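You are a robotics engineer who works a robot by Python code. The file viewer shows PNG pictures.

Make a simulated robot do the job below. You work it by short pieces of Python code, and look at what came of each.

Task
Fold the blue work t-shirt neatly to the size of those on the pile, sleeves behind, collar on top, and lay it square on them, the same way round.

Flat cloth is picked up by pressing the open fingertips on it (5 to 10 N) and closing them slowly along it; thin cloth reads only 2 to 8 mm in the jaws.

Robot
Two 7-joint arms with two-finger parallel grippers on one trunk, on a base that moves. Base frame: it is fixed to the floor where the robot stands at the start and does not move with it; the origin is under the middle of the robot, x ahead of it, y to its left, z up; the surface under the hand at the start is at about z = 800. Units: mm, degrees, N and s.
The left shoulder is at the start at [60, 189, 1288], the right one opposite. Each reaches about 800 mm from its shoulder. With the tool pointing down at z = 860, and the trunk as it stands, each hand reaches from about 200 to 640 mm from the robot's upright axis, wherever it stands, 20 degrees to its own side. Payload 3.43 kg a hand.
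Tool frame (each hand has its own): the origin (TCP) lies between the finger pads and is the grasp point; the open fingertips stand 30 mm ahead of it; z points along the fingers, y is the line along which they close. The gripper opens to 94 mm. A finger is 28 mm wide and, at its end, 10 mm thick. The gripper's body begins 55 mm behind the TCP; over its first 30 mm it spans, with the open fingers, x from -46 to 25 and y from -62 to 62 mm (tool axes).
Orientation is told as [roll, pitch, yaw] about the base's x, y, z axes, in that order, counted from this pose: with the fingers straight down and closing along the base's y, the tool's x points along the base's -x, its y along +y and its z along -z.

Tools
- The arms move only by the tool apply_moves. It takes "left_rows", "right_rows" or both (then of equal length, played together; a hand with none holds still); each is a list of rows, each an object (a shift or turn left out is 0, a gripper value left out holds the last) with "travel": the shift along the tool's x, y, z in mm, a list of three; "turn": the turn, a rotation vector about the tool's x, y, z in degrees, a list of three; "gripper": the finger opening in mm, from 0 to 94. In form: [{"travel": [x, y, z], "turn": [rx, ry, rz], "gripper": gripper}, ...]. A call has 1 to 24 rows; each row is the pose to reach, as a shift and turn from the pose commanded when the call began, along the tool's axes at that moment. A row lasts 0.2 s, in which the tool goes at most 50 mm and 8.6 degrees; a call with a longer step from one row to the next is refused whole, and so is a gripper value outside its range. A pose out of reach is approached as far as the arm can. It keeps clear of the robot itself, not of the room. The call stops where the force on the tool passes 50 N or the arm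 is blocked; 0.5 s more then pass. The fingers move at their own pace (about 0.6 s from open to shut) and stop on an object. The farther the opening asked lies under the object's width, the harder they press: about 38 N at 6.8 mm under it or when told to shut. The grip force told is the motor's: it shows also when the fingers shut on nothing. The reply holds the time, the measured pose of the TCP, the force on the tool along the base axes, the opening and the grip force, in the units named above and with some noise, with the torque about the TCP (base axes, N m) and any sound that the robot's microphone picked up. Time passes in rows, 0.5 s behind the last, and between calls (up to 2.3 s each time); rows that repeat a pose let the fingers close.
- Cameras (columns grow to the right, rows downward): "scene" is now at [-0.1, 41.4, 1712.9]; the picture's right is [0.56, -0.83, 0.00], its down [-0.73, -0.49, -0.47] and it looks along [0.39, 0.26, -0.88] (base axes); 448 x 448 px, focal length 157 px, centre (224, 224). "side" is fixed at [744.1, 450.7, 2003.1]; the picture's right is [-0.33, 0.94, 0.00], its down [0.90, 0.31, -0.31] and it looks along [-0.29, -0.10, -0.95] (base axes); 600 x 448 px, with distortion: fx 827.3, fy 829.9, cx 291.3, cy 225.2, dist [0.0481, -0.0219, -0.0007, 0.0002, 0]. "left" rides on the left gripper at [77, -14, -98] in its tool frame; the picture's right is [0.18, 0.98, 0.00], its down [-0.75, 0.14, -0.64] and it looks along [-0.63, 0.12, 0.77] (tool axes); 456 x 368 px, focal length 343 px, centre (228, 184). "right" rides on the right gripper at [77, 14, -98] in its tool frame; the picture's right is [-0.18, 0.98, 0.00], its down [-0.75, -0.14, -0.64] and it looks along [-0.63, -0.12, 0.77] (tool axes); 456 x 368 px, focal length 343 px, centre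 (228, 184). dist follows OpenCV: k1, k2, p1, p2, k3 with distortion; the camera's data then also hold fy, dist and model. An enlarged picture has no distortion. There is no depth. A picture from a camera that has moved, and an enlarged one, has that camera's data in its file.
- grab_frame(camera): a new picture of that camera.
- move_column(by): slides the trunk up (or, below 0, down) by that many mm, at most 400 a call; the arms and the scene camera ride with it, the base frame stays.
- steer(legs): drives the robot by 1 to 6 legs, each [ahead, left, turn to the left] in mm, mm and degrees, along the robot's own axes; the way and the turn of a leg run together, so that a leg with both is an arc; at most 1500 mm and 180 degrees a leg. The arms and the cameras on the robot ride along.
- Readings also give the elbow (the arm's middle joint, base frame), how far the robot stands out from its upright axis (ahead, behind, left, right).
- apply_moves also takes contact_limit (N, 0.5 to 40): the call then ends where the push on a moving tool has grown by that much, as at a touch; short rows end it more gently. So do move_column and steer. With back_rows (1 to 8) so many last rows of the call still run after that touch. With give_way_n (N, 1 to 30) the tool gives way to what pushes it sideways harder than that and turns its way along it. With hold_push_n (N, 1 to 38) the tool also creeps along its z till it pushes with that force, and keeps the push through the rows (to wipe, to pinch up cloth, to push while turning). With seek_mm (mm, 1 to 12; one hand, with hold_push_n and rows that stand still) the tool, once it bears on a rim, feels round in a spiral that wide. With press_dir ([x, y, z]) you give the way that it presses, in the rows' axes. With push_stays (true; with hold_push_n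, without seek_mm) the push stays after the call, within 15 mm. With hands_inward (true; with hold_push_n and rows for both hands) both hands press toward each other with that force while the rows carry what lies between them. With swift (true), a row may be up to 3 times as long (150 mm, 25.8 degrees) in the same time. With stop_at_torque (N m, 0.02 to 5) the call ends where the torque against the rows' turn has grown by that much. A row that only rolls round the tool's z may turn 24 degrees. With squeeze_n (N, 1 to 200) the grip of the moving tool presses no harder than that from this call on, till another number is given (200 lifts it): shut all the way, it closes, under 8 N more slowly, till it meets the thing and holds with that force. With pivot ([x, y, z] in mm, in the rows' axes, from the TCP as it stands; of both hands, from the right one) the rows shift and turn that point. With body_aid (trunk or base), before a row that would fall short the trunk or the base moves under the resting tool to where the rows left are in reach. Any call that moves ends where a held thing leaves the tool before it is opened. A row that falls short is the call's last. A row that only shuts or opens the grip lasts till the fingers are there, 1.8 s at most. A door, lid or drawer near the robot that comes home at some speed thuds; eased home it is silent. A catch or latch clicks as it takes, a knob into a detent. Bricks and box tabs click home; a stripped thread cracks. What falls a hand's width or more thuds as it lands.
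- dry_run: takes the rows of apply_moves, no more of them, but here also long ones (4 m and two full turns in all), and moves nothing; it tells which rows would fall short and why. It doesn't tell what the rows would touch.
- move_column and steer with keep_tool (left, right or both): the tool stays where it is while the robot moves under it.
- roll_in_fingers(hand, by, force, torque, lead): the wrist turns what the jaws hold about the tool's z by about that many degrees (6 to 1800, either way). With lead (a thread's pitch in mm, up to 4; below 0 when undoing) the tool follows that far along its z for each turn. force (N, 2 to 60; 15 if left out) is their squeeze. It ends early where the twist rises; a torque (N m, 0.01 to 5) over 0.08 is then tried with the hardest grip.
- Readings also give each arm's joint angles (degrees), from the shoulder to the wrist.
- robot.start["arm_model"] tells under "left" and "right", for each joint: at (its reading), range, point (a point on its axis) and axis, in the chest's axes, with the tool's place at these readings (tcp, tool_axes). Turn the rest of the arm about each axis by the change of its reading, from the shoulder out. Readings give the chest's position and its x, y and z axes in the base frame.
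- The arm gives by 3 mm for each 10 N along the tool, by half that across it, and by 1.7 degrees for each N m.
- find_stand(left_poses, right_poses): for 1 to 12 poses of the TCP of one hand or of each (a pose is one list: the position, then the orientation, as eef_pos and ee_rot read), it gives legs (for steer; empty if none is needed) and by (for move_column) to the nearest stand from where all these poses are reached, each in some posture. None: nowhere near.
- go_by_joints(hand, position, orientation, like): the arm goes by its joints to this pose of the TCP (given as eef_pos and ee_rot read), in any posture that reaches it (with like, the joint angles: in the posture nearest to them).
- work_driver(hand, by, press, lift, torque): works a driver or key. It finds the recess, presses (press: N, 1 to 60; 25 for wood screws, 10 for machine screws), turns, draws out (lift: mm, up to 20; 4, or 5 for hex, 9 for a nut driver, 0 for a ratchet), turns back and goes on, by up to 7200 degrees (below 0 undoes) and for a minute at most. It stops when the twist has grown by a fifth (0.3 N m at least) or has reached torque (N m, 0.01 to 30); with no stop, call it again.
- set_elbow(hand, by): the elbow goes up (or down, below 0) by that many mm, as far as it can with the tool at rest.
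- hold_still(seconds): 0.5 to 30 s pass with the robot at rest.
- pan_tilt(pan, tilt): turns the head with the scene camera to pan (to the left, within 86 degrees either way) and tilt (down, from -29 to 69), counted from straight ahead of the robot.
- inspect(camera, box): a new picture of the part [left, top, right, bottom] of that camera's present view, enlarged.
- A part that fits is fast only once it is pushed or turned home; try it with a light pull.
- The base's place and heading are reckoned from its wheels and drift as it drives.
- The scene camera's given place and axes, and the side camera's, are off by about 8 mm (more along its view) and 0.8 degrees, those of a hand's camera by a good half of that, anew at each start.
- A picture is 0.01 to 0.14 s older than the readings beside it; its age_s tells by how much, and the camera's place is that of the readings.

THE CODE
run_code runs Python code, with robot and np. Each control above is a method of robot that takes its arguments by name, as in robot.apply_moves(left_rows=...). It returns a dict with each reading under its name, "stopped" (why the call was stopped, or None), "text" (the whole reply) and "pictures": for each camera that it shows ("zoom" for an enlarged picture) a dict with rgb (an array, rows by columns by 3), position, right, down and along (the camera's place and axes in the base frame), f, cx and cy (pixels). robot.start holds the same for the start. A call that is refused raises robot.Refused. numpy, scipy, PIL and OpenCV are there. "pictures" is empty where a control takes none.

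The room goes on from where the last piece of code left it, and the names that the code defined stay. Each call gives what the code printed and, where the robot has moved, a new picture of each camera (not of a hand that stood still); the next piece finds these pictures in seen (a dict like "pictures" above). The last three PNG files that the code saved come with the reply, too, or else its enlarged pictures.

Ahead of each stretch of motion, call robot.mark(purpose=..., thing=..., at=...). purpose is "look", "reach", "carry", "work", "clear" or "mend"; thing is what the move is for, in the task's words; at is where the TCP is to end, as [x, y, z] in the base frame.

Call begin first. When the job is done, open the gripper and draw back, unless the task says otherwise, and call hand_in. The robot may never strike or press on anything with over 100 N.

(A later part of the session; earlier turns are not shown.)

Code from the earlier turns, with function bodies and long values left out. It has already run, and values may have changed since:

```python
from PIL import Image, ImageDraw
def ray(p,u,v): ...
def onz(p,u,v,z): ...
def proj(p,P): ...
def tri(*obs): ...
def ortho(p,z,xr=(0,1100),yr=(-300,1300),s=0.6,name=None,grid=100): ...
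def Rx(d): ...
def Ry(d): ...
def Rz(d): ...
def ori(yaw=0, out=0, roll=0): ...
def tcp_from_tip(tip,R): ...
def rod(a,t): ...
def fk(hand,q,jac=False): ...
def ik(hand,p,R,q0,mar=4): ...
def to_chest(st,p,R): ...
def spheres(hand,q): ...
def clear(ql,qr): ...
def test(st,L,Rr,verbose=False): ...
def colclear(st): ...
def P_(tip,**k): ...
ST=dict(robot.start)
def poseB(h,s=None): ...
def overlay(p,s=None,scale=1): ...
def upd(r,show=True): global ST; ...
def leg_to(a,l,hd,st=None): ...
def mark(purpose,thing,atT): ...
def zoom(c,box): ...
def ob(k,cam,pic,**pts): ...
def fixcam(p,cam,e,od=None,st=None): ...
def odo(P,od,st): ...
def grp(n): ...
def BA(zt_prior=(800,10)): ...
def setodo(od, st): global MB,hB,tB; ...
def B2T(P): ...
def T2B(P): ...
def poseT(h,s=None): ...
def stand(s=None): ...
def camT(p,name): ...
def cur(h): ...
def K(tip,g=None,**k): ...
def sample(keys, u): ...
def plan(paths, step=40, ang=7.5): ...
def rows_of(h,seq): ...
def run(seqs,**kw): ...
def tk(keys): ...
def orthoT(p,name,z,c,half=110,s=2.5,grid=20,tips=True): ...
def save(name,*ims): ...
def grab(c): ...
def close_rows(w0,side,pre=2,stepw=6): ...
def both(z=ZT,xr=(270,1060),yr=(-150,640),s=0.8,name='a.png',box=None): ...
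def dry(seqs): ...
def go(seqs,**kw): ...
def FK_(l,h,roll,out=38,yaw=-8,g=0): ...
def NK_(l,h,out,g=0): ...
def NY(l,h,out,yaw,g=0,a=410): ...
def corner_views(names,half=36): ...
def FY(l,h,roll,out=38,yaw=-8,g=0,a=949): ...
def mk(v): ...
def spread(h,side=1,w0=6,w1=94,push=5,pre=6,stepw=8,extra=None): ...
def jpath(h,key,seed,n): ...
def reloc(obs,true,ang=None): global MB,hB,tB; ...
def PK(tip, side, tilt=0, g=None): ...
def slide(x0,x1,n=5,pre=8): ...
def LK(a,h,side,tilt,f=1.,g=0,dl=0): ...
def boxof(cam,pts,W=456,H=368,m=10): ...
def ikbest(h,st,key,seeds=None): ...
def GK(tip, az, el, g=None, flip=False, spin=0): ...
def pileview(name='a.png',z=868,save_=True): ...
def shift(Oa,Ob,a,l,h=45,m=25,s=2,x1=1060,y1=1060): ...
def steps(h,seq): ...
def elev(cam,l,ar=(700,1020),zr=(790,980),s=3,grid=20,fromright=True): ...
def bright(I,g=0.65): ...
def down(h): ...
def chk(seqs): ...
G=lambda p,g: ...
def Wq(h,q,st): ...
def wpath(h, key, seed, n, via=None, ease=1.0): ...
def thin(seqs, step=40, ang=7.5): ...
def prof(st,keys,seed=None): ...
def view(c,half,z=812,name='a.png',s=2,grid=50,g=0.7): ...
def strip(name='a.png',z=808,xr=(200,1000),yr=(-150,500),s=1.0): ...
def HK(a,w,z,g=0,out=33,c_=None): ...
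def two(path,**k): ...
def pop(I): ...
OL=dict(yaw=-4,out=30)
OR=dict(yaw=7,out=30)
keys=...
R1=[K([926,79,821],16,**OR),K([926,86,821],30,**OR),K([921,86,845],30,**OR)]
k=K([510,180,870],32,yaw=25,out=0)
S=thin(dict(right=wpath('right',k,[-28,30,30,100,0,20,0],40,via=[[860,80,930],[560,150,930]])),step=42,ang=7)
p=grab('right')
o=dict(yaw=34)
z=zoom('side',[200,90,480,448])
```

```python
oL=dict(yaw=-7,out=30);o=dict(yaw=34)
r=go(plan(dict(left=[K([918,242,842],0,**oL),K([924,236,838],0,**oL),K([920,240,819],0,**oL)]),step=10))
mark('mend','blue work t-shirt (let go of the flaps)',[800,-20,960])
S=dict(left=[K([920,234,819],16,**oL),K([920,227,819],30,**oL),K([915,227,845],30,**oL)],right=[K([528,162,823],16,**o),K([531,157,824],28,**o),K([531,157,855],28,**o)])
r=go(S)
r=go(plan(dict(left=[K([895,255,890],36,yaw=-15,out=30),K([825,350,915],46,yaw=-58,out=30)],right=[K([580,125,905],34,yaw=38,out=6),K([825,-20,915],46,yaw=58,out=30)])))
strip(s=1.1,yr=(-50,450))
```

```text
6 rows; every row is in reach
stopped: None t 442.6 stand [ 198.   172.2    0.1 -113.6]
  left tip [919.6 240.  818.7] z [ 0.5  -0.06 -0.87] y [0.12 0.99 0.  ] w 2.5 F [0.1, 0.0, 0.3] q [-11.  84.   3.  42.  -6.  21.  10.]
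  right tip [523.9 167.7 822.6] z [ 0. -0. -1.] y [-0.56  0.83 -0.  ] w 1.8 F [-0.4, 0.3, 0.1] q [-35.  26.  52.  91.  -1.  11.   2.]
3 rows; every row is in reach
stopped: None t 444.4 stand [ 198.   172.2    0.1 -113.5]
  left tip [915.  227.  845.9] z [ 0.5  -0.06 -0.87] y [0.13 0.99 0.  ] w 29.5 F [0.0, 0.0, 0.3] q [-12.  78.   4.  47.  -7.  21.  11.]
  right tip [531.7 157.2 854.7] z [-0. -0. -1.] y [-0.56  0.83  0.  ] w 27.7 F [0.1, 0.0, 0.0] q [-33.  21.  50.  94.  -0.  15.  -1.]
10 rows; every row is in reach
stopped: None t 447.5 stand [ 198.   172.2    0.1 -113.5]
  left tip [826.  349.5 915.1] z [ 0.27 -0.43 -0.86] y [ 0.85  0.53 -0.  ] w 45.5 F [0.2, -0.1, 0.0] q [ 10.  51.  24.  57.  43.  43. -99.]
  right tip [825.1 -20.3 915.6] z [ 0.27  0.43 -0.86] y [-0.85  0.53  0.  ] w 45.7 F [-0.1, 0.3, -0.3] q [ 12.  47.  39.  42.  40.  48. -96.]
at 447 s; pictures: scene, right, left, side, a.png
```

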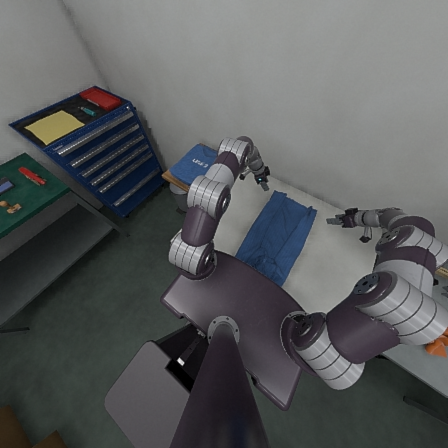

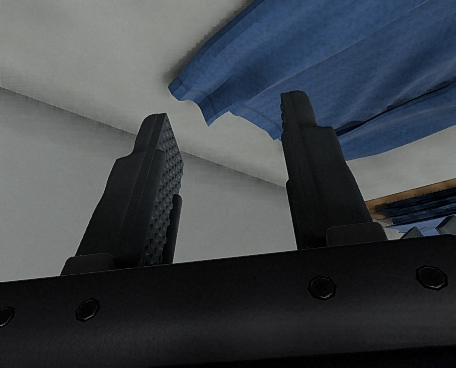

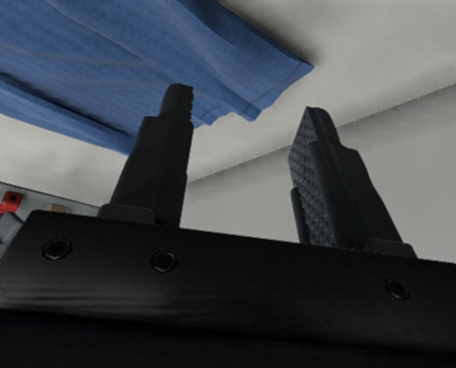

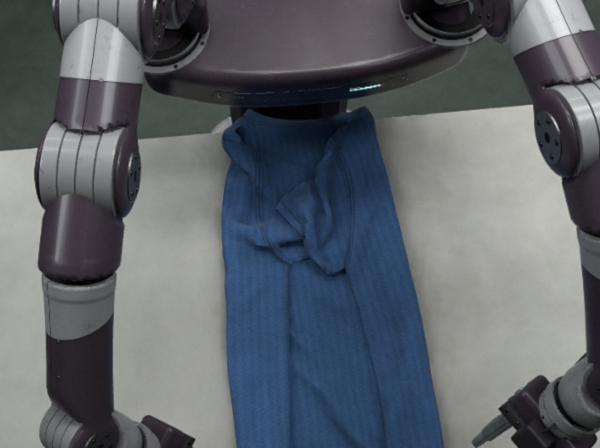

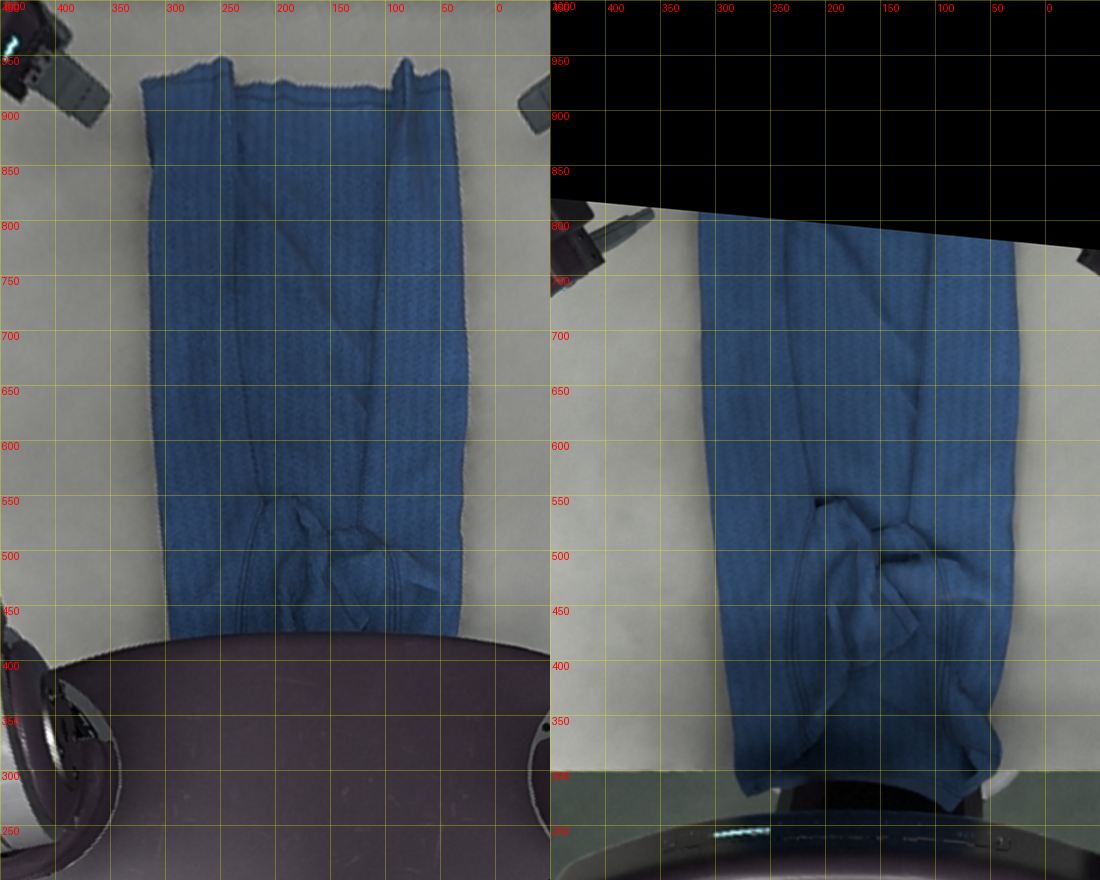

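```python
z=zoom('side',[215,100,415,300]);save('a.png',orthoT(dict(z,rgb=pop(z['rgb'])),'side',810,(430,165),half=150,s=2.5,grid=50,tips=False),pop(view((430,165),150,z=810,name=None,s=2.5,g=1)))
```

```text
at 447 s; pictures: a.png
```

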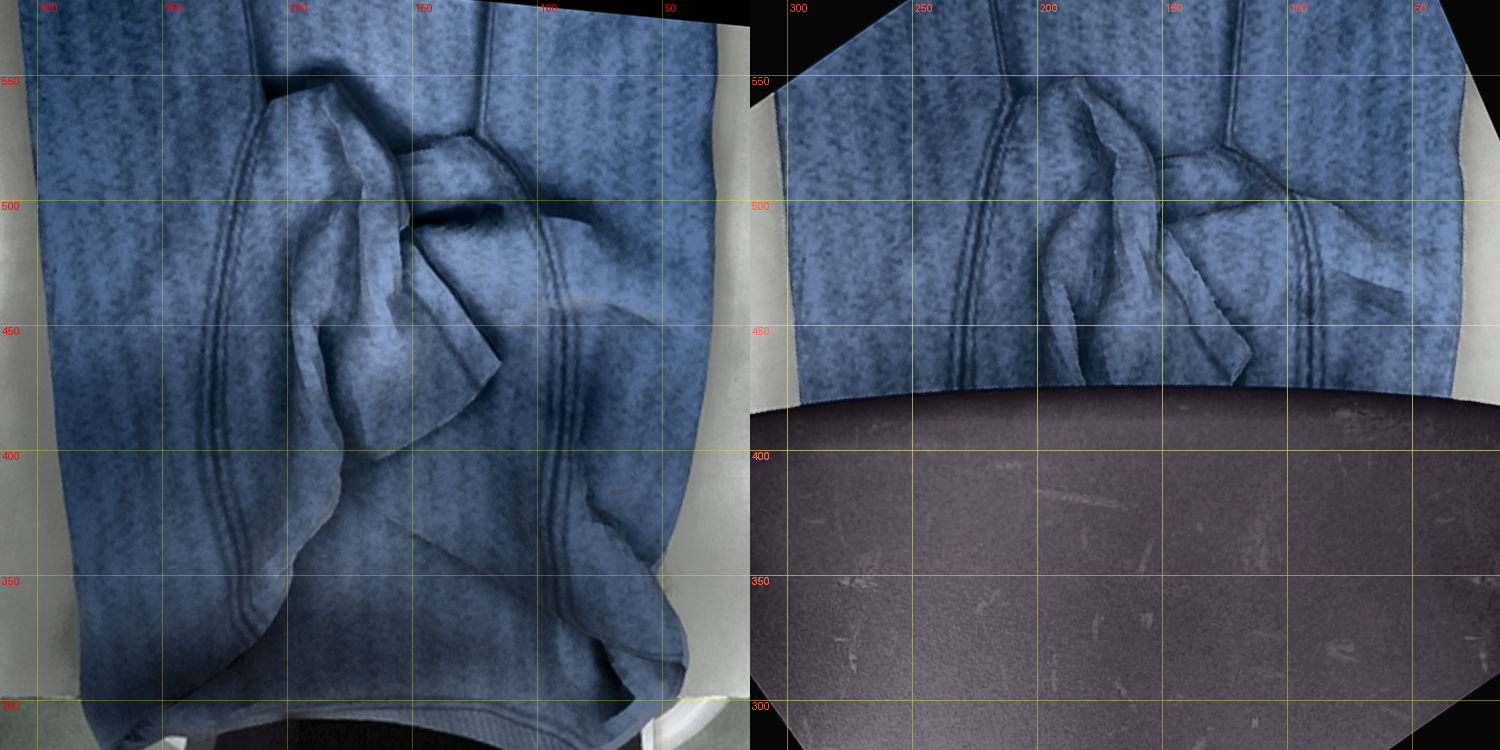

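```python
def SK(tip,side,g,pitch=0,yaw=60,out=30,dip=3.5):
    R=Ry(-pitch)@ori(yaw=-side*yaw,out=out)@Rx(side*dip);return (np.array(tip,float),R,g)
for a0 in(250,270,290):
    print(a0);prof(np.array([a0,172,0,-113.5]),dict(left=[SK([922,272,807],1,51),SK([880,268,930],1,0,15),SK([800,268,1045],1,0,35)],right=[SK([922,68,810],-1,51),SK([880,72,930],-1,0,15),SK([800,72,1045],-1,0,35)]))
print('end');
for a0,dz in((-120,-113.5),(-150,-113.5)):
  for p in(35,50):
    prof(np.array([a0,172,0,dz]),dict(left=[SK([400,268,1045],1,0,35),SK([345,262,900],1,0,p),SK([290,258,830],1,0,p)],right=[SK([400,72,1045],-1,0,35),SK([345,70,900],-1,0,p),SK([290,66,830],-1,0,p)]),seed=dict(left=[0,30,20,100,60,30,-100],right=[0,30,20,100,60,30,-100]))
```

```text
250
l [922. 272. 807.] [  2.  99. -12.  37.  37.  51. -85.] e3 | r [922.  68. 810.] [  2.  98. -12.  37.  37.  51. -85.] e3 |  [167. 194.]
l [880. 268. 930.] [   2.   59.   -2.   87.   74.   30. -132.] e0 | r [880.  72. 930.] [   2.   59.   -2.   87.   74.   30. -132.] e0 |  [159. 258.]
l [ 800.  268. 1045.] [   3.   -4.   66.   81.  106.   31. -168.] e0 | r [ 800.   72. 1045.] [   3.   -4.   65.   81.  105.   31. -168.] e0 |  [159. 221.]
270
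l [922. 272. 807.] [  2.  83.  12.  34.  40.  48. -89.] e0 | r [922.  68. 810.] [  2.  80.  21.  23.  37.  50. -86.] e0 |  [167. 183.]
l [880. 268. 930.] [   2.   36.   44.   61.   68.   31. -124.] e0 | r [880.  72. 930.] [   2.   29.   62.   42.   58.   34. -113.] e0 |  [159. 194.]
l [ 800.  268. 1045.] [   3.  -14.   77.   78.  102.   31. -164.] e0 | r [ 800.   72. 1045.] [   3.  -12.   74.   80.  104.   31. -166.] e0 |  [159. 202.]
290
l [922. 272. 807.] [  2.  75.  18.  41.  44.  43. -95.] e0 | r [922.  68. 810.] [  2.  71.  30.  29.  41.  46. -91.] e0 |  [167. 183.]
l [880. 268. 930.] [   2.   31.   47.   65.   72.   30. -130.] e0 | r [880.  72. 930.] [   2.   24.   65.   47.   62.   33. -118.] e0 |  [159. 196.]
l [ 800.  268. 1045.] [   4.  -14.   72.   86.  105.   32. -168.] e4 | r [ 800.   72. 1045.] [   7.  -14.   91.   60.   90.   38. -155.] e40 |  [167. 188.]
end
l [ 400.  268. 1045.] [   3.  -14.   74.   83.  105.   31. -168.] e0 | r [ 400.   72. 1045.] [   3.  -14.   74.   83.  105.   31. -168.] e0 |  [159. 197.]
l [345. 262. 900.] [   2.  -14.   91.   76.  104.   28. -168.] e56 | r [345.  70. 900.] [   3.  -14.   91.   76.  103.   29. -168.] e55 |  [160. 141.]
l [290. 258. 830.] [  -0.  -14.   91.   84.  105.   25. -168.] e102 | r [290.  66. 830.] [   3.  -14.   91.   84.  101.   26. -168.] e101 |  [161. 114.]
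l [ 400.  268. 1045.] [   3.  -14.   74.   83.  105.   31. -168.] e0 | r [ 400.   72. 1045.] [   3.  -14.   74.   83.  105.   31. -168.] e0 |  [159. 197.]
l [345. 262. 900.] [   3.  -14.   91.   74.  101.   30. -168.] e101 | r [345.  70. 900.] [   5.  -14.   91.   74.   99.   31. -168.] e100 |  [166. 147.]
l [290. 258. 830.] [   1.  -14.   91.   82.  101.   27. -168.] e144 | r [290.  66. 830.] [   5.  -14.   91.   82.   98.   28. -168.] e143 |  [167. 121.]
l [ 400.  268. 1045.] [   3.   -4.   66.   81.  106.   31. -168.] e0 | r [ 400.   72. 1045.] [   3.   -4.   65.   81.  105.   31. -168.] e0 |  [159. 221.]
l [345. 262. 900.] [   4.    3.   91.   59.  103.   33. -168.] e36 | r [345.  70. 900.] [   5.    3.   91.   59.  101.   34. -168.] e36 |  [162. 158.]
l [290. 258. 830.] [   5.   14.   91.   56.  100.   35. -168.] e69 | r [290.  66. 830.] [   8.   14.   91.   56.   97.   36. -168.] e68 |  [168. 137.]
l [ 400.  268. 1045.] [   3.   -4.   66.   81.  106.   31. -168.] e0 | r [ 400.   72. 1045.] [   3.   -4.   65.   81.  105.   31. -168.] e0 |  [159. 221.]
l [345. 262. 900.] [   2.  -14.   91.   72.  102.   28. -168.] e101 | r [345.  70. 900.] [   3.  -14.   91.   72.  101.   29. -168.] e100 |  [164. 156.]
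l [290. 258. 830.] [   0.  -14.   91.   79.  102.   25. -168.] e143 | r [290.  66. 830.] [   4.  -14.   91.   79.   99.   26. -168.] e142 |  [166. 130.]
at 447 s; pictures: none, as the robot has not moved
```

```python
for a0 in(290,305,320):
  for dz in(-160,-113,-60):
    o=[]
    for yaw in(75,60,45,30):
        for out in range(0,40,3):
            q,e=ik('left',*to_chest(np.array([a0,172,0,dz]),*tk([SK([920,272,807],1,51,yaw=yaw,out=out)])[0]),[0,75,10,40,30,40,-80],mar=2.5)
            if e<0.8:o.append((yaw,out));break
    print(a0,dz,o)
z=zoom('side',[200,40,400,160]);save('a.png',bright(z['rgb'],0.45))
```

```text
290 -160 [(60, 12), (45, 9), (30, 6)]
290 -113 [(60, 12), (45, 9), (30, 6)]
290 -60 [(60, 15), (45, 9), (30, 9)]
305 -160 [(75, 18), (60, 9), (45, 6), (30, 3)]
305 -113 [(75, 15), (60, 9), (45, 6), (30, 3)]
305 -60 [(75, 21), (60, 9), (45, 6), (30, 6)]
320 -160 [(75, 9), (60, 6), (45, 3), (30, 3)]
320 -113 [(75, 6), (60, 3), (45, 3), (30, 0)]
320 -60 [(75, 9), (60, 3), (45, 3), (30, 3)]
at 447 s; pictures: a.png
```

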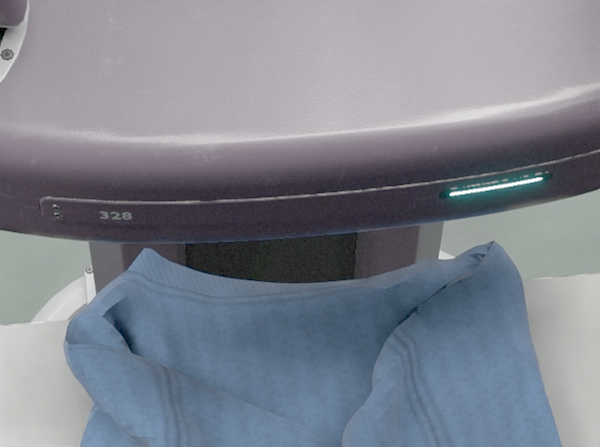

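```python
HS=dict(yaw=66,out=12)
mark('work','blue work t-shirt (hem corners, to fold it in half)',[905,60,900])
r=go(plan(dict(left=[SK([806,278,872],1,48,**HS)],right=[SK([806,64,872],-1,48,**HS)])))
r=upd(robot.steer(legs=[leg_to(306,172,0)]))
p=grab('left');q=grab('right')
save('a.png',orthoT(dict(p,rgb=bright(p['rgb'])),'left',807,(915,272),half=65,s=4),orthoT(dict(q,rgb=bright(q['rgb'])),'right',807,(915,72),half=65,s=4))
```

```text
3 rows; every row is in reach
stopped: None t 449.1 stand [ 198.   172.2    0.1 -110.1]
  left tip [805.8 278.  871.2] z [ 0.03 -0.21 -0.98] y [ 0.92  0.4  -0.06] w 48.4 F [0.4, 0.4, 0.0] q [ -4.  63.  18.  48.  16.  50. -73.]
  right tip [806.   63.9 872.1] z [ 0.03  0.21 -0.98] y [-0.92  0.4   0.06] w 48.8 F [-0.3, -0.1, -0.1] q [ -3.  61.  24.  42.  15.  52. -72.]
stopped: None t 451.0 stand [ 310.1  172.2   -0.3 -110. ]
  left tip [915.4 276.  871.3] z [ 0.03 -0.21 -0.98] y [ 0.92  0.39 -0.06] w 48.4 F [0.4, -0.4, 0.0] q [ -3.  63.  18.  48.  16.  50. -73.]
  right tip [915.3  61.2 872.2] z [ 0.03  0.21 -0.98] y [-0.92  0.4   0.06] w 48.8 F [-0.1, 0.1, 0.2] q [ -3.  60.  24.  42.  15.  52. -72.]
at 451 s; pictures: scene, right, left, side, a.png
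```

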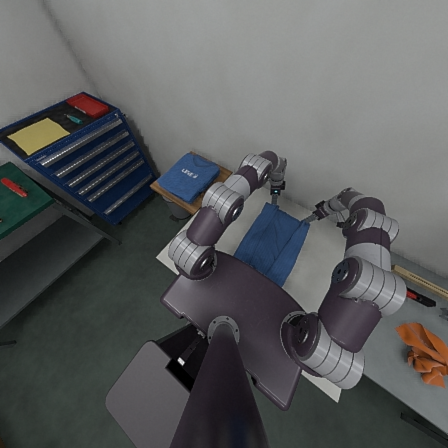

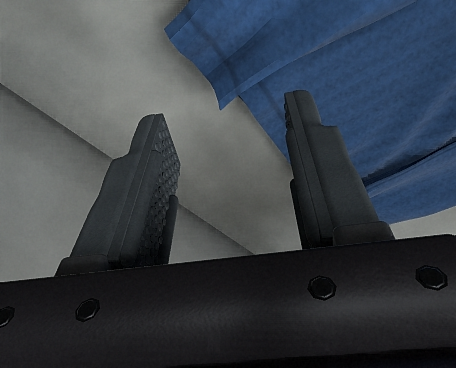

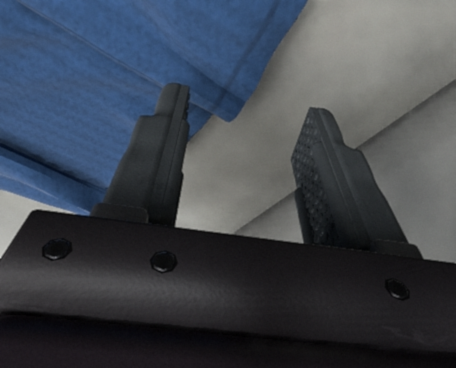

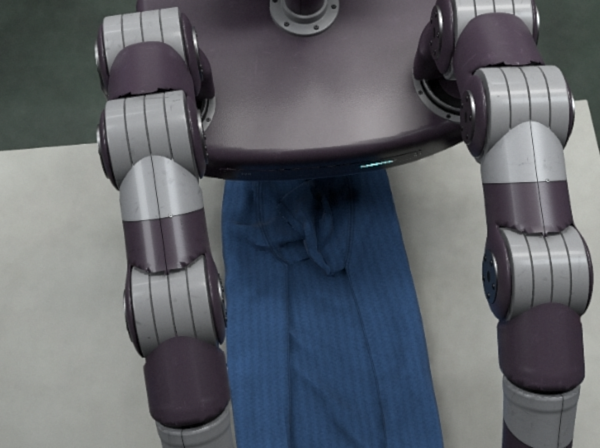

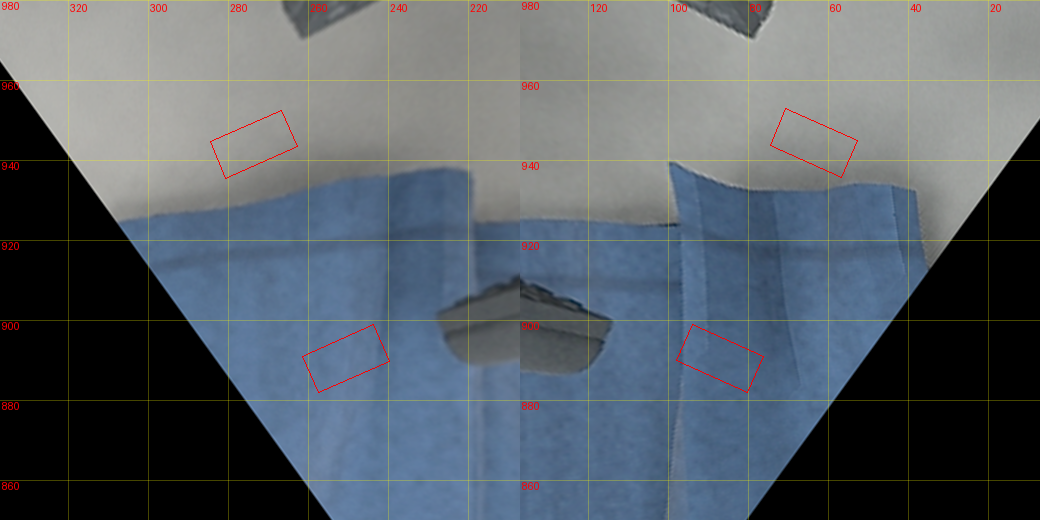

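```python
r=go(plan(dict(left=[SK([922,272,830],1,48,**HS),SK([922,268,808],1,48,**HS)],right=[SK([923,60,833],-1,48,**HS),SK([923,64,812],-1,48,**HS)]),step=22))
if r:
  r=upd(robot.apply_moves(left_rows=close_rows(48,-1,pre=7),right_rows=close_rows(48,1,pre=7),hold_push_n=5))
  tl,tr=cur('left')[0],cur('right')[0]
  r=go(plan(dict(left=[SK(tl+[-4,0,42],1,0,yaw=68,out=12,dip=0)],right=[SK(tr+[-4,0,38],-1,0,yaw=68,out=12,dip=0)]),step=14))
  save('a.png',view((800,170),190,z=808,name=None,s=2));save('b.png',bright(grab('left')['rgb']),bright(grab('right')['rgb']))
```

```text
4 rows; every row is in reach
stopped: None t 452.9 stand [ 310.1  172.2   -0.3 -113.4]
  left tip [921.7 268.7 808.3] z [ 0.03 -0.21 -0.98] y [ 0.92  0.39 -0.06] w 48.4 F [0.1, -0.1, 0.4] q [ -4.  75.  15.  40.  16.  49. -72.]
  right tip [923.   64.5 811.5] z [ 0.03  0.22 -0.98] y [-0.92  0.4   0.06] w 48.8 F [-0.2, 0.1, 0.6] q [ -4.  75.  14.  41.  16.  50. -73.]
stopped: None t 456.4 stand [ 310.1  172.2   -0.3 -113.5]
  left tip [902.6 258.9 804.3] z [ 0.03 -0.21 -0.98] y [ 0.92  0.4  -0.05] w 4.5 F [1.2, 1.1, 4.5] q [ -6.  69.  20.  46.  17.  43. -73.]
  right tip [904.2  73.7 809.2] z [ 0.03  0.22 -0.98] y [-0.92  0.39  0.06] w 4.1 F [0.7, 1.0, 4.1] q [ -5.  69.  18.  47.  18.  44. -75.]
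4 rows; every row is in reach
stopped: None t 457.6 stand [ 310.1  172.2   -0.3 -113.5]
  left tip [897.6 258.2 844.1] z [ 0.07 -0.2  -0.98] y [ 0.93  0.37 -0.01] w 3.6 F [0.2, 0.1, 0.1] q [ -6.  59.  24.  53.  17.  40. -74.]
  right tip [898.5  74.5 845. ] z [ 0.07  0.19 -0.98] y [-0.93  0.37  0.  ] w 4.1 F [0.0, 0.2, -0.2] q [ -6.  59.  22.  54.  16.  40. -75.]
at 458 s; pictures: scene, right, left, side, a.png, b.png
```

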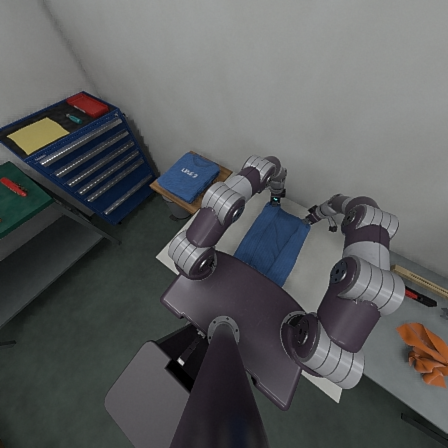

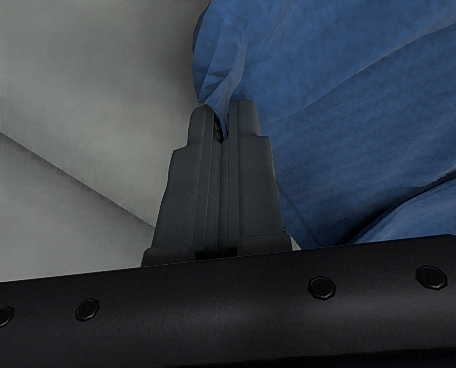

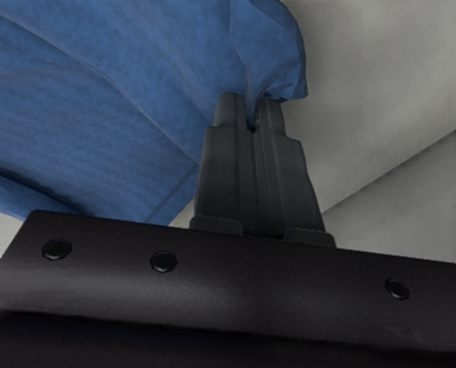

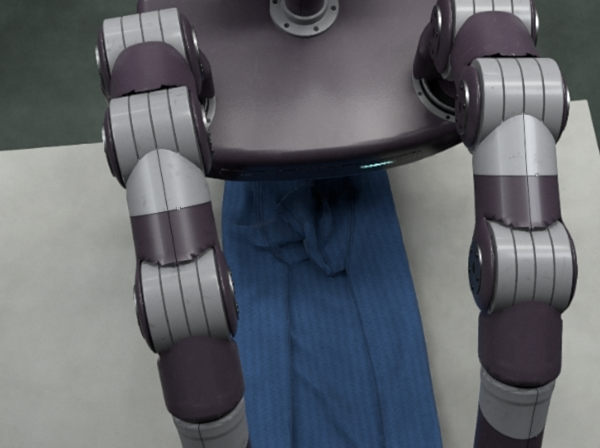

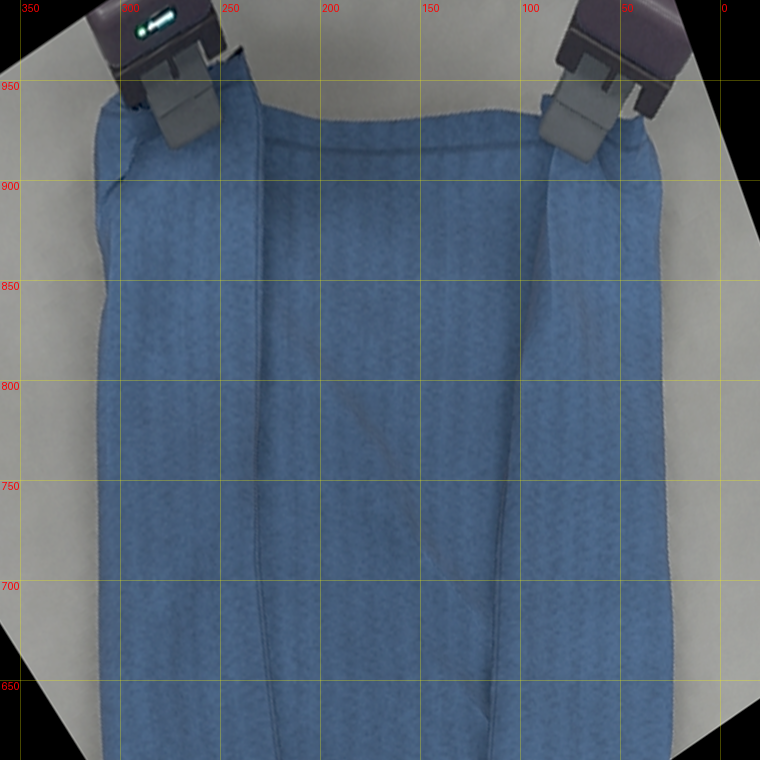

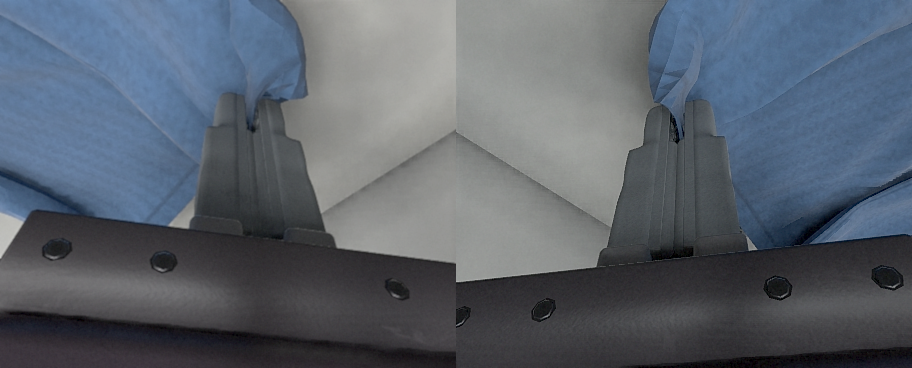

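```python
mark('work','blue work t-shirt (fold the hem over)',[880,72,925])
r=go(plan(dict(left=[SK([885,259,895],1,0,6,yaw=72,out=9,dip=0)],right=[SK([885,74,897],-1,0,6,yaw=72,out=9,dip=0)]),step=18))
sc=grab('scene');uv=proj(camT(sc,'scene'),[885,166,870]);z=zoom('scene',[uv[0]-32,uv[1]-32,uv[0]+32,uv[1]+32])
save('a.png',np.array(Image.fromarray(bright(z['rgb'])).resize((800,800),Image.LANCZOS)));save('b.png',bright(grab('left')['rgb']),bright(grab('right')['rgb']))
```

```text
4 rows; every row is in reach
stopped: None t 459.0 stand [ 310.1  172.2   -0.3 -113.5]
  left tip [884.  259.4 895.2] z [ 0.15 -0.15 -0.98] y [0.95 0.31 0.1 ] w 3.6 F [0.3, -0.3, -0.4] q [ -8.  44.  29.  65.  14.  33. -76.]
  right tip [884.5  73.4 896.7] z [ 0.15  0.15 -0.98] y [-0.94  0.32 -0.1 ] w 4.0 F [-0.1, 0.5, -0.5] q [ -7.  44.  27.  66.  14.  33. -76.]
at 460 s; pictures: scene, right, left, side, a.png, b.png
```

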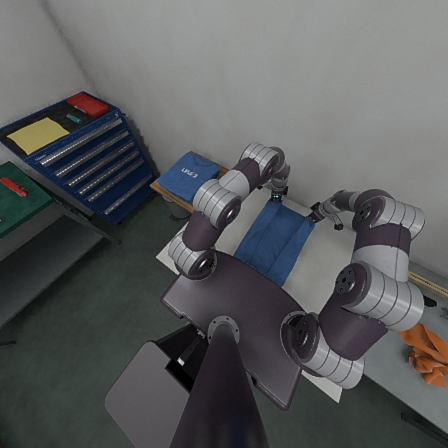

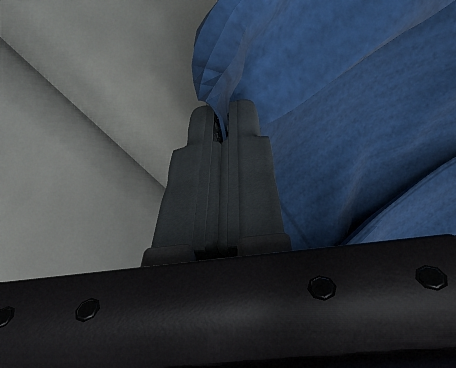

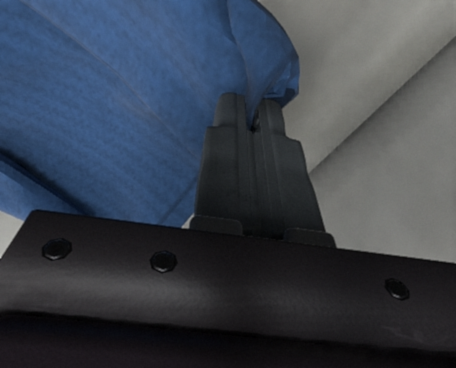

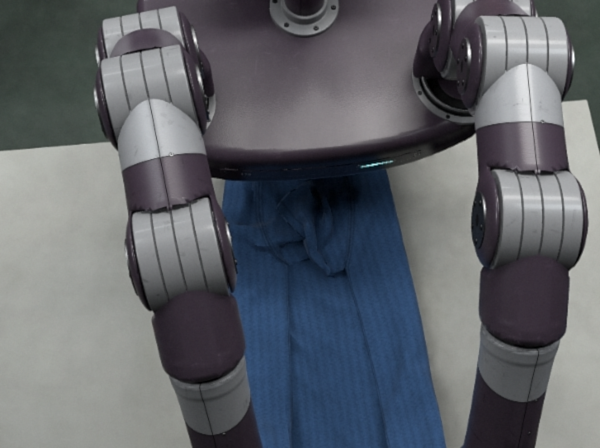

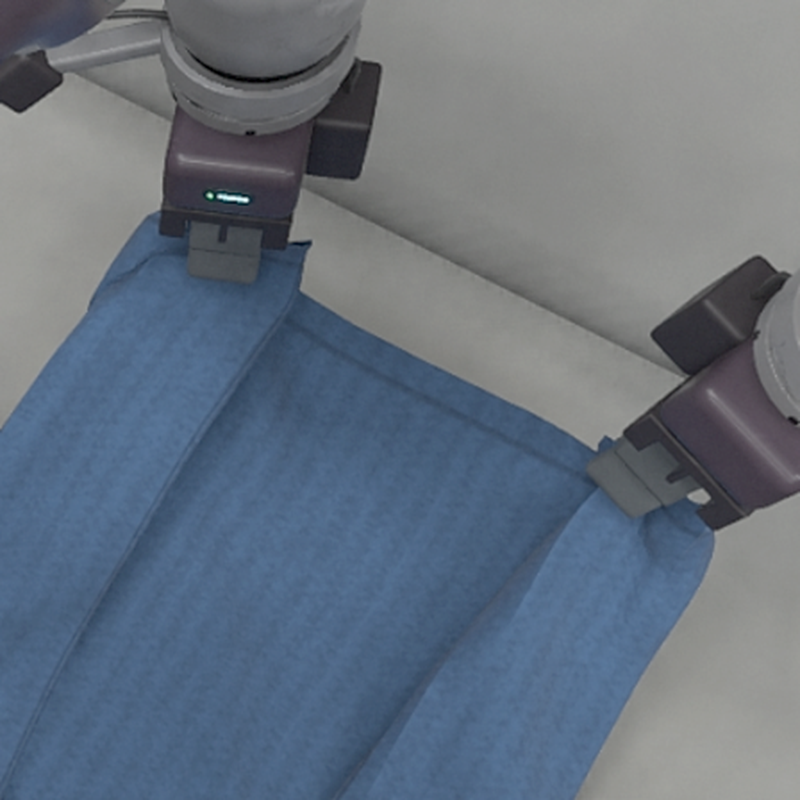

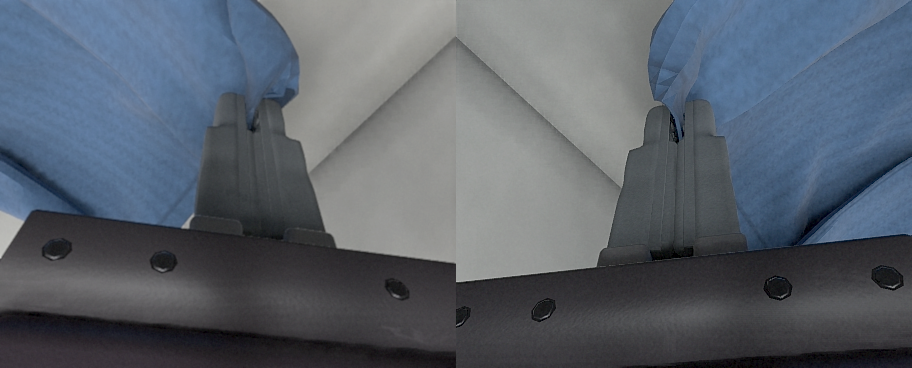

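```python
cz=camT(z,'scene');k=448/800
for uv in[(305,293),(450,372),(595,450),(308,243)]:
    o,d=ray(cz,uv[0]*k,uv[1]*k);print(uv,[(o+d*(zz-o[2])/d[2]).round().tolist() for zz in(850,870,890,910)])
pl=grab('left');cl=camT(pl,'left');pr=grab('right');cr=camT(pr,'right')
for nm,cc,uv in(('L',cl,(188,218)),('R',cr,(302,243))):
    o,d=ray(cc,*uv);print(nm,[(o+d*(zz-o[2])/d[2]).round().tolist() for zz in(850,860,870,880,890)])
save('b.png',pop(zoom('left',[170,0,330,160])['rgb']),pop(zoom('right',[150,0,310,160])['rgb']))
```

```text
(305, 293) [[932.0, 228.0, 850.0], [915.0, 227.0, 870.0], [899.0, 227.0, 890.0], [883.0, 226.0, 910.0]]
(450, 372) [[929.0, 156.0, 850.0], [913.0, 157.0, 870.0], [897.0, 159.0, 890.0], [880.0, 160.0, 910.0]]
(595, 450) [[927.0, 87.0, 850.0], [911.0, 90.0, 870.0], [895.0, 93.0, 890.0], [879.0, 97.0, 910.0]]
(308, 243) [[958.0, 239.0, 850.0], [941.0, 238.0, 870.0], [924.0, 237.0, 890.0], [907.0, 236.0, 910.0]]
L [[921.0, 112.0, 850.0], [915.0, 127.0, 860.0], [909.0, 141.0, 870.0], [903.0, 156.0, 880.0], [897.0, 170.0, 890.0]]
R [[917.0, 268.0, 850.0], [911.0, 250.0, 860.0], [905.0, 233.0, 870.0], [900.0, 215.0, 880.0], [894.0, 197.0, 890.0]]
at 460 s; pictures: b.png
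```

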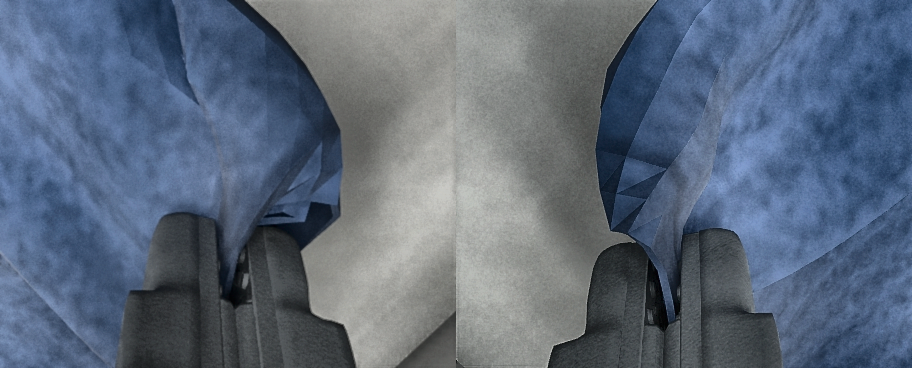

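```python
def FK_(a,z,p,w=93,c=166.5,g=0):return SK([a,c+w,z],1,g,p,yaw=75,out=9,dip=0),SK([a,c-w,z],-1,g,p,yaw=75,out=9,dip=0)
def pair(ks):return dict(left=[k[0] for k in ks],right=[k[1] for k in ks])
keys=pair([FK_(872,935,12),FK_(855,975,20),FK_(832,1012,28),FK_(808,1040,36)])
prof(stand(),keys)
S=plan(keys,step=24,ang=5)
r=go(S)
save('a.png',bright(zoom('side',[170,200,500,448])['rgb']));sc=grab('scene');uv=proj(camT(sc,'scene'),[760,166,930]);save('b.png',bright(zoom('scene',[uv[0]-55,uv[1]-55,uv[0]+55,uv[1]+55])['rgb']))
```

```text
l [872. 260. 935.] [ -8.  33.  33.  73.  15.  26. -80.] e0 | r [872.  74. 935.] [ -8.  34.  31.  74.  15.  26. -82.] e0 |  [105. 252.]
l [855. 260. 975.] [ -9.  19.  39.  83.  19.  16. -85.] e0 | r [855.  74. 975.] [ -8.  21.  37.  84.  20.  16. -87.] e0 |  [104. 264.]
l [ 832.  260. 1012.] [-10.   4.  47.  91.  27.   7. -92.] e0 | r [ 832.   74. 1012.] [-10.   5.  47.  91.  30.   8. -96.] e0 |  [104. 244.]
l [ 808.  260. 1040.] [ -12.  -14.   62.   92.   65.    1. -131.] e0 | r [ 808.   74. 1040.] [ -11.  -14.   62.   92.   68.    2. -134.] e0 |  [104. 210.]
8 rows; every row is in reach
stopped: None t 462.3 stand [ 310.1  172.2   -0.3 -111.6]
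  left tip [ 807.9  259.4 1039.1] z [ 0.62 -0.15 -0.77] y [0.78 0.25 0.57] w 3.4 F [0.2, -0.2, -0.7] q [ -12.  -18.   68.   89.   34.    1. -100.]
  right tip [ 807.7   73.9 1039.6] z [ 0.61  0.15 -0.78] y [-0.78  0.26 -0.57] w 4.0 F [0.1, 0.8, -0.9] q [ -11.  -17.   66.   90.   48.    3. -115.]
at 463 s; pictures: scene, right, left, side, a.png, b.png
```

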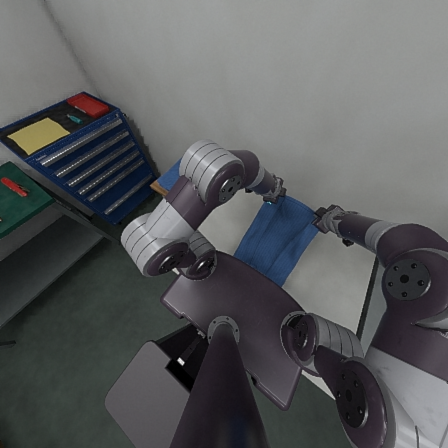

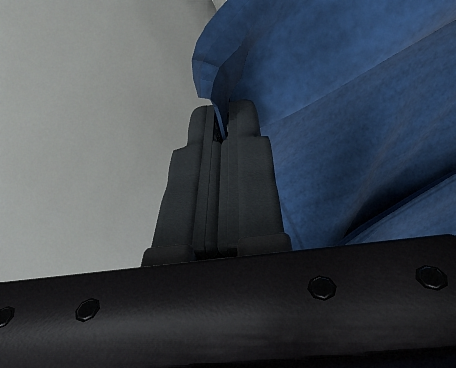

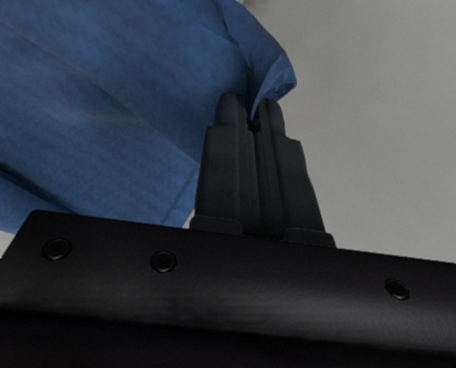

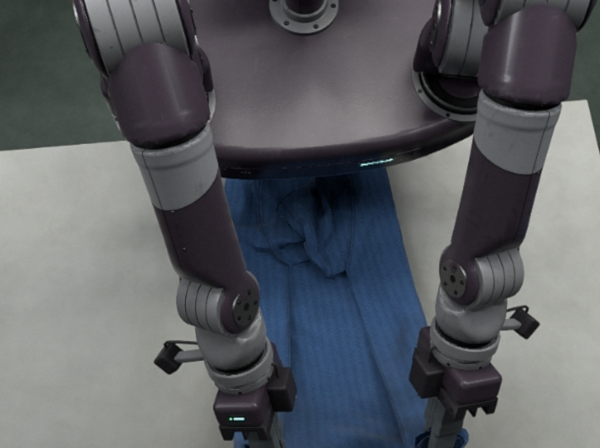

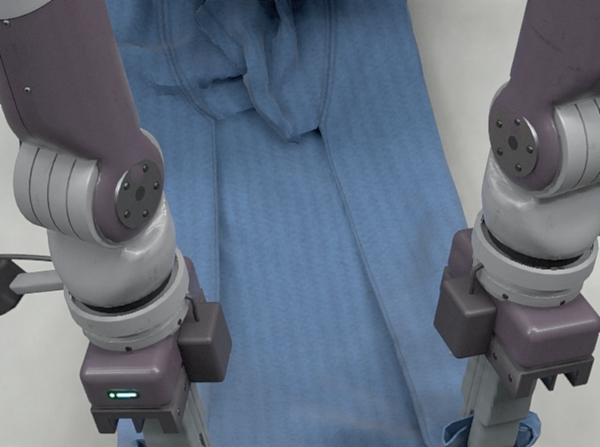

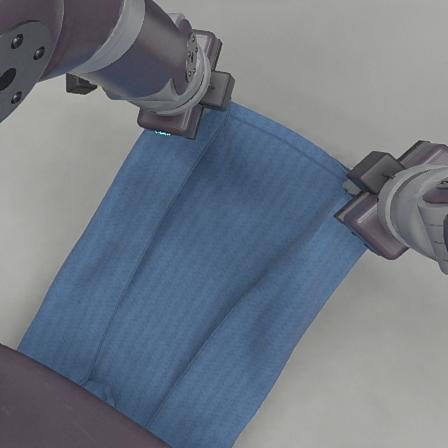

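```python
mark('work','blue work t-shirt (fold the hem over)',[385,70,1062])
r=upd(robot.steer(legs=[leg_to(-100,168,0)]))
save('a.png',bright(zoom('side',[150,100,480,400])['rgb']));sc=grab('scene');uv=proj(camT(sc,'scene'),[430,166,900]);save('b.png',bright(zoom('scene',[uv[0]-60,uv[1]-60,uv[0]+60,uv[1]+60])['rgb']))
```

```text
stopped: None t 465.7 stand [-106.7  166.1    0.3 -111.7]
  left tip [ 390.7  258.4 1039.4] z [ 0.62 -0.15 -0.77] y [0.78 0.26 0.57] w 3.4 F [0.0, -0.3, -0.2] q [ -12.  -18.   68.   89.   34.    1. -100.]
  right tip [ 392.6   72.5 1039.9] z [ 0.61  0.16 -0.77] y [-0.78  0.25 -0.57] w 4.0 F [0.1, 1.0, -0.8] q [ -11.  -18.   67.   89.   48.    2. -115.]
at 466 s; pictures: scene, right, left, side, a.png, b.png
```

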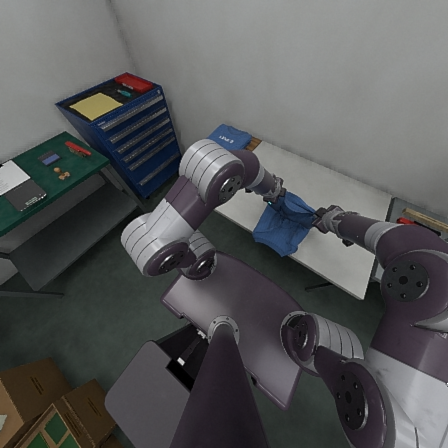

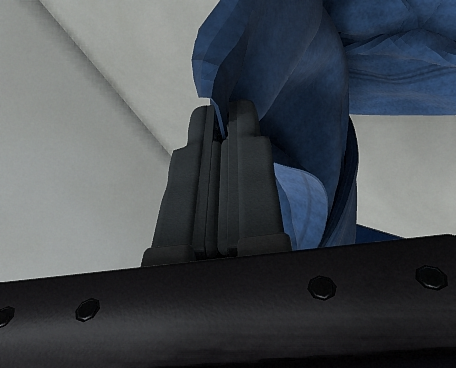

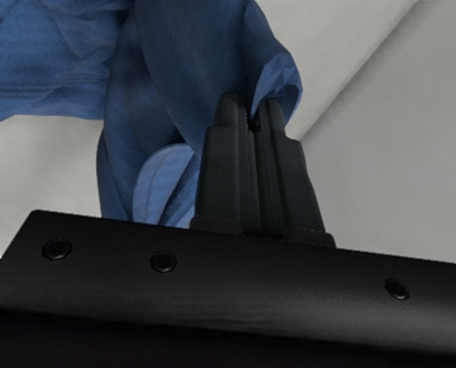

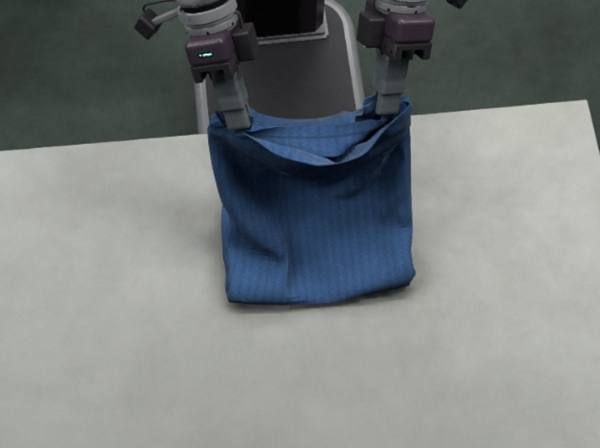

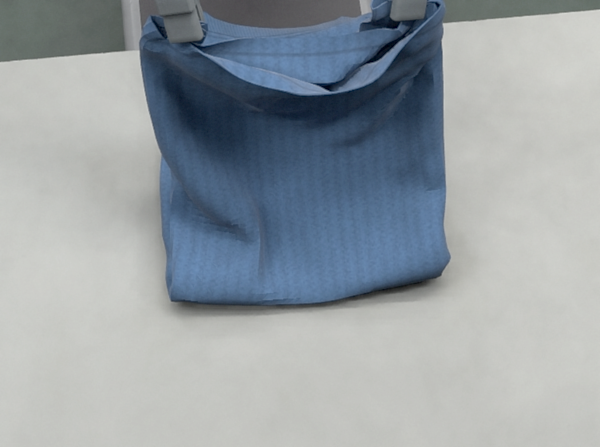

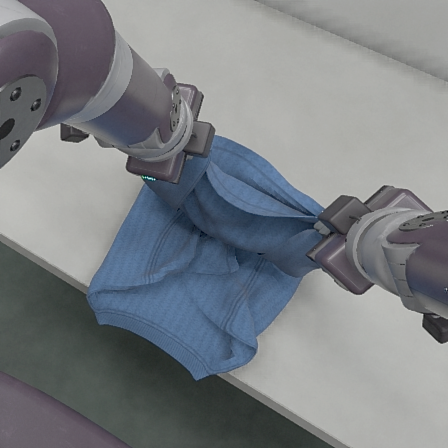

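```python
for p in(50,45,40):
    kl,kr=FK_(302,840,p,c=163)
    S=thin(dict(left=wpath('left',kl,[-18,40,50,110,-10,-65,-60],40,via=[[325,258,965]]),right=wpath('right',kr,[-18,40,50,110,-10,-65,-60],40,via=[[327,72,965]])),step=20,ang=4)
    for h in S:S[h]=[(a,b,0) for a,b,g in S[h]]
    if dry(S):break
print(p,[(k[0].round().tolist(),k[1][:,2].round(2).tolist()) for k in S['right'][::2]],chk(S))
mark('work','blue work t-shirt (lay the hem on the shoulders)',[280,68,860])
r=run(S)
z=zoom('side',[170,80,460,340]);save('a.png',orthoT(dict(z,rgb=bright(z['rgb'])),'side',815,(430,165),half=200,s=2,grid=50,tips=False),view((430,165),200,z=815,name=None,s=2))
```

```text
left [-21.  42.  55. 108.   8. -77. -64.] 0.2
right [-19.  42.  55. 108.   7. -78. -65.] 0.2
12 rows; every row is in reach
50 [([381.0, 72.0, 1026.0], [0.62, 0.1, -0.78]), ([360.0, 72.0, 996.0], [0.67, 0.03, -0.75]), ([342.0, 72.0, 964.0], [0.7, 0.0, -0.71]), ([327.0, 71.0, 929.0], [0.73, 0.02, -0.68]), ([315.0, 71.0, 894.0], [0.75, 0.06, -0.65]), ([306.0, 70.0, 858.0], [0.77, 0.12, -0.62])] [96, 90, 87, 85, 85, 87, 89, 92, 96, 99, 102, 105]
stopped: None t 471.6 stand [-106.7  166.1    0.3 -112.1]
  left tip [304.2 256.1 839.1] z [ 0.78 -0.15 -0.61] y [0.62 0.26 0.74] w 3.4 F [0.3, -0.4, -0.1] q [-21.  19.  84.  88.   9. -64. -66.]
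  right tip [304.8  70.3 839.2] z [ 0.78  0.15 -0.6 ] y [-0.62  0.26 -0.74] w 4.0 F [0.1, 0.9, -0.1] q [-19.  20.  84.  88.   8. -65. -66.]
at 472 s; pictures: scene, right, left, side, a.png
```

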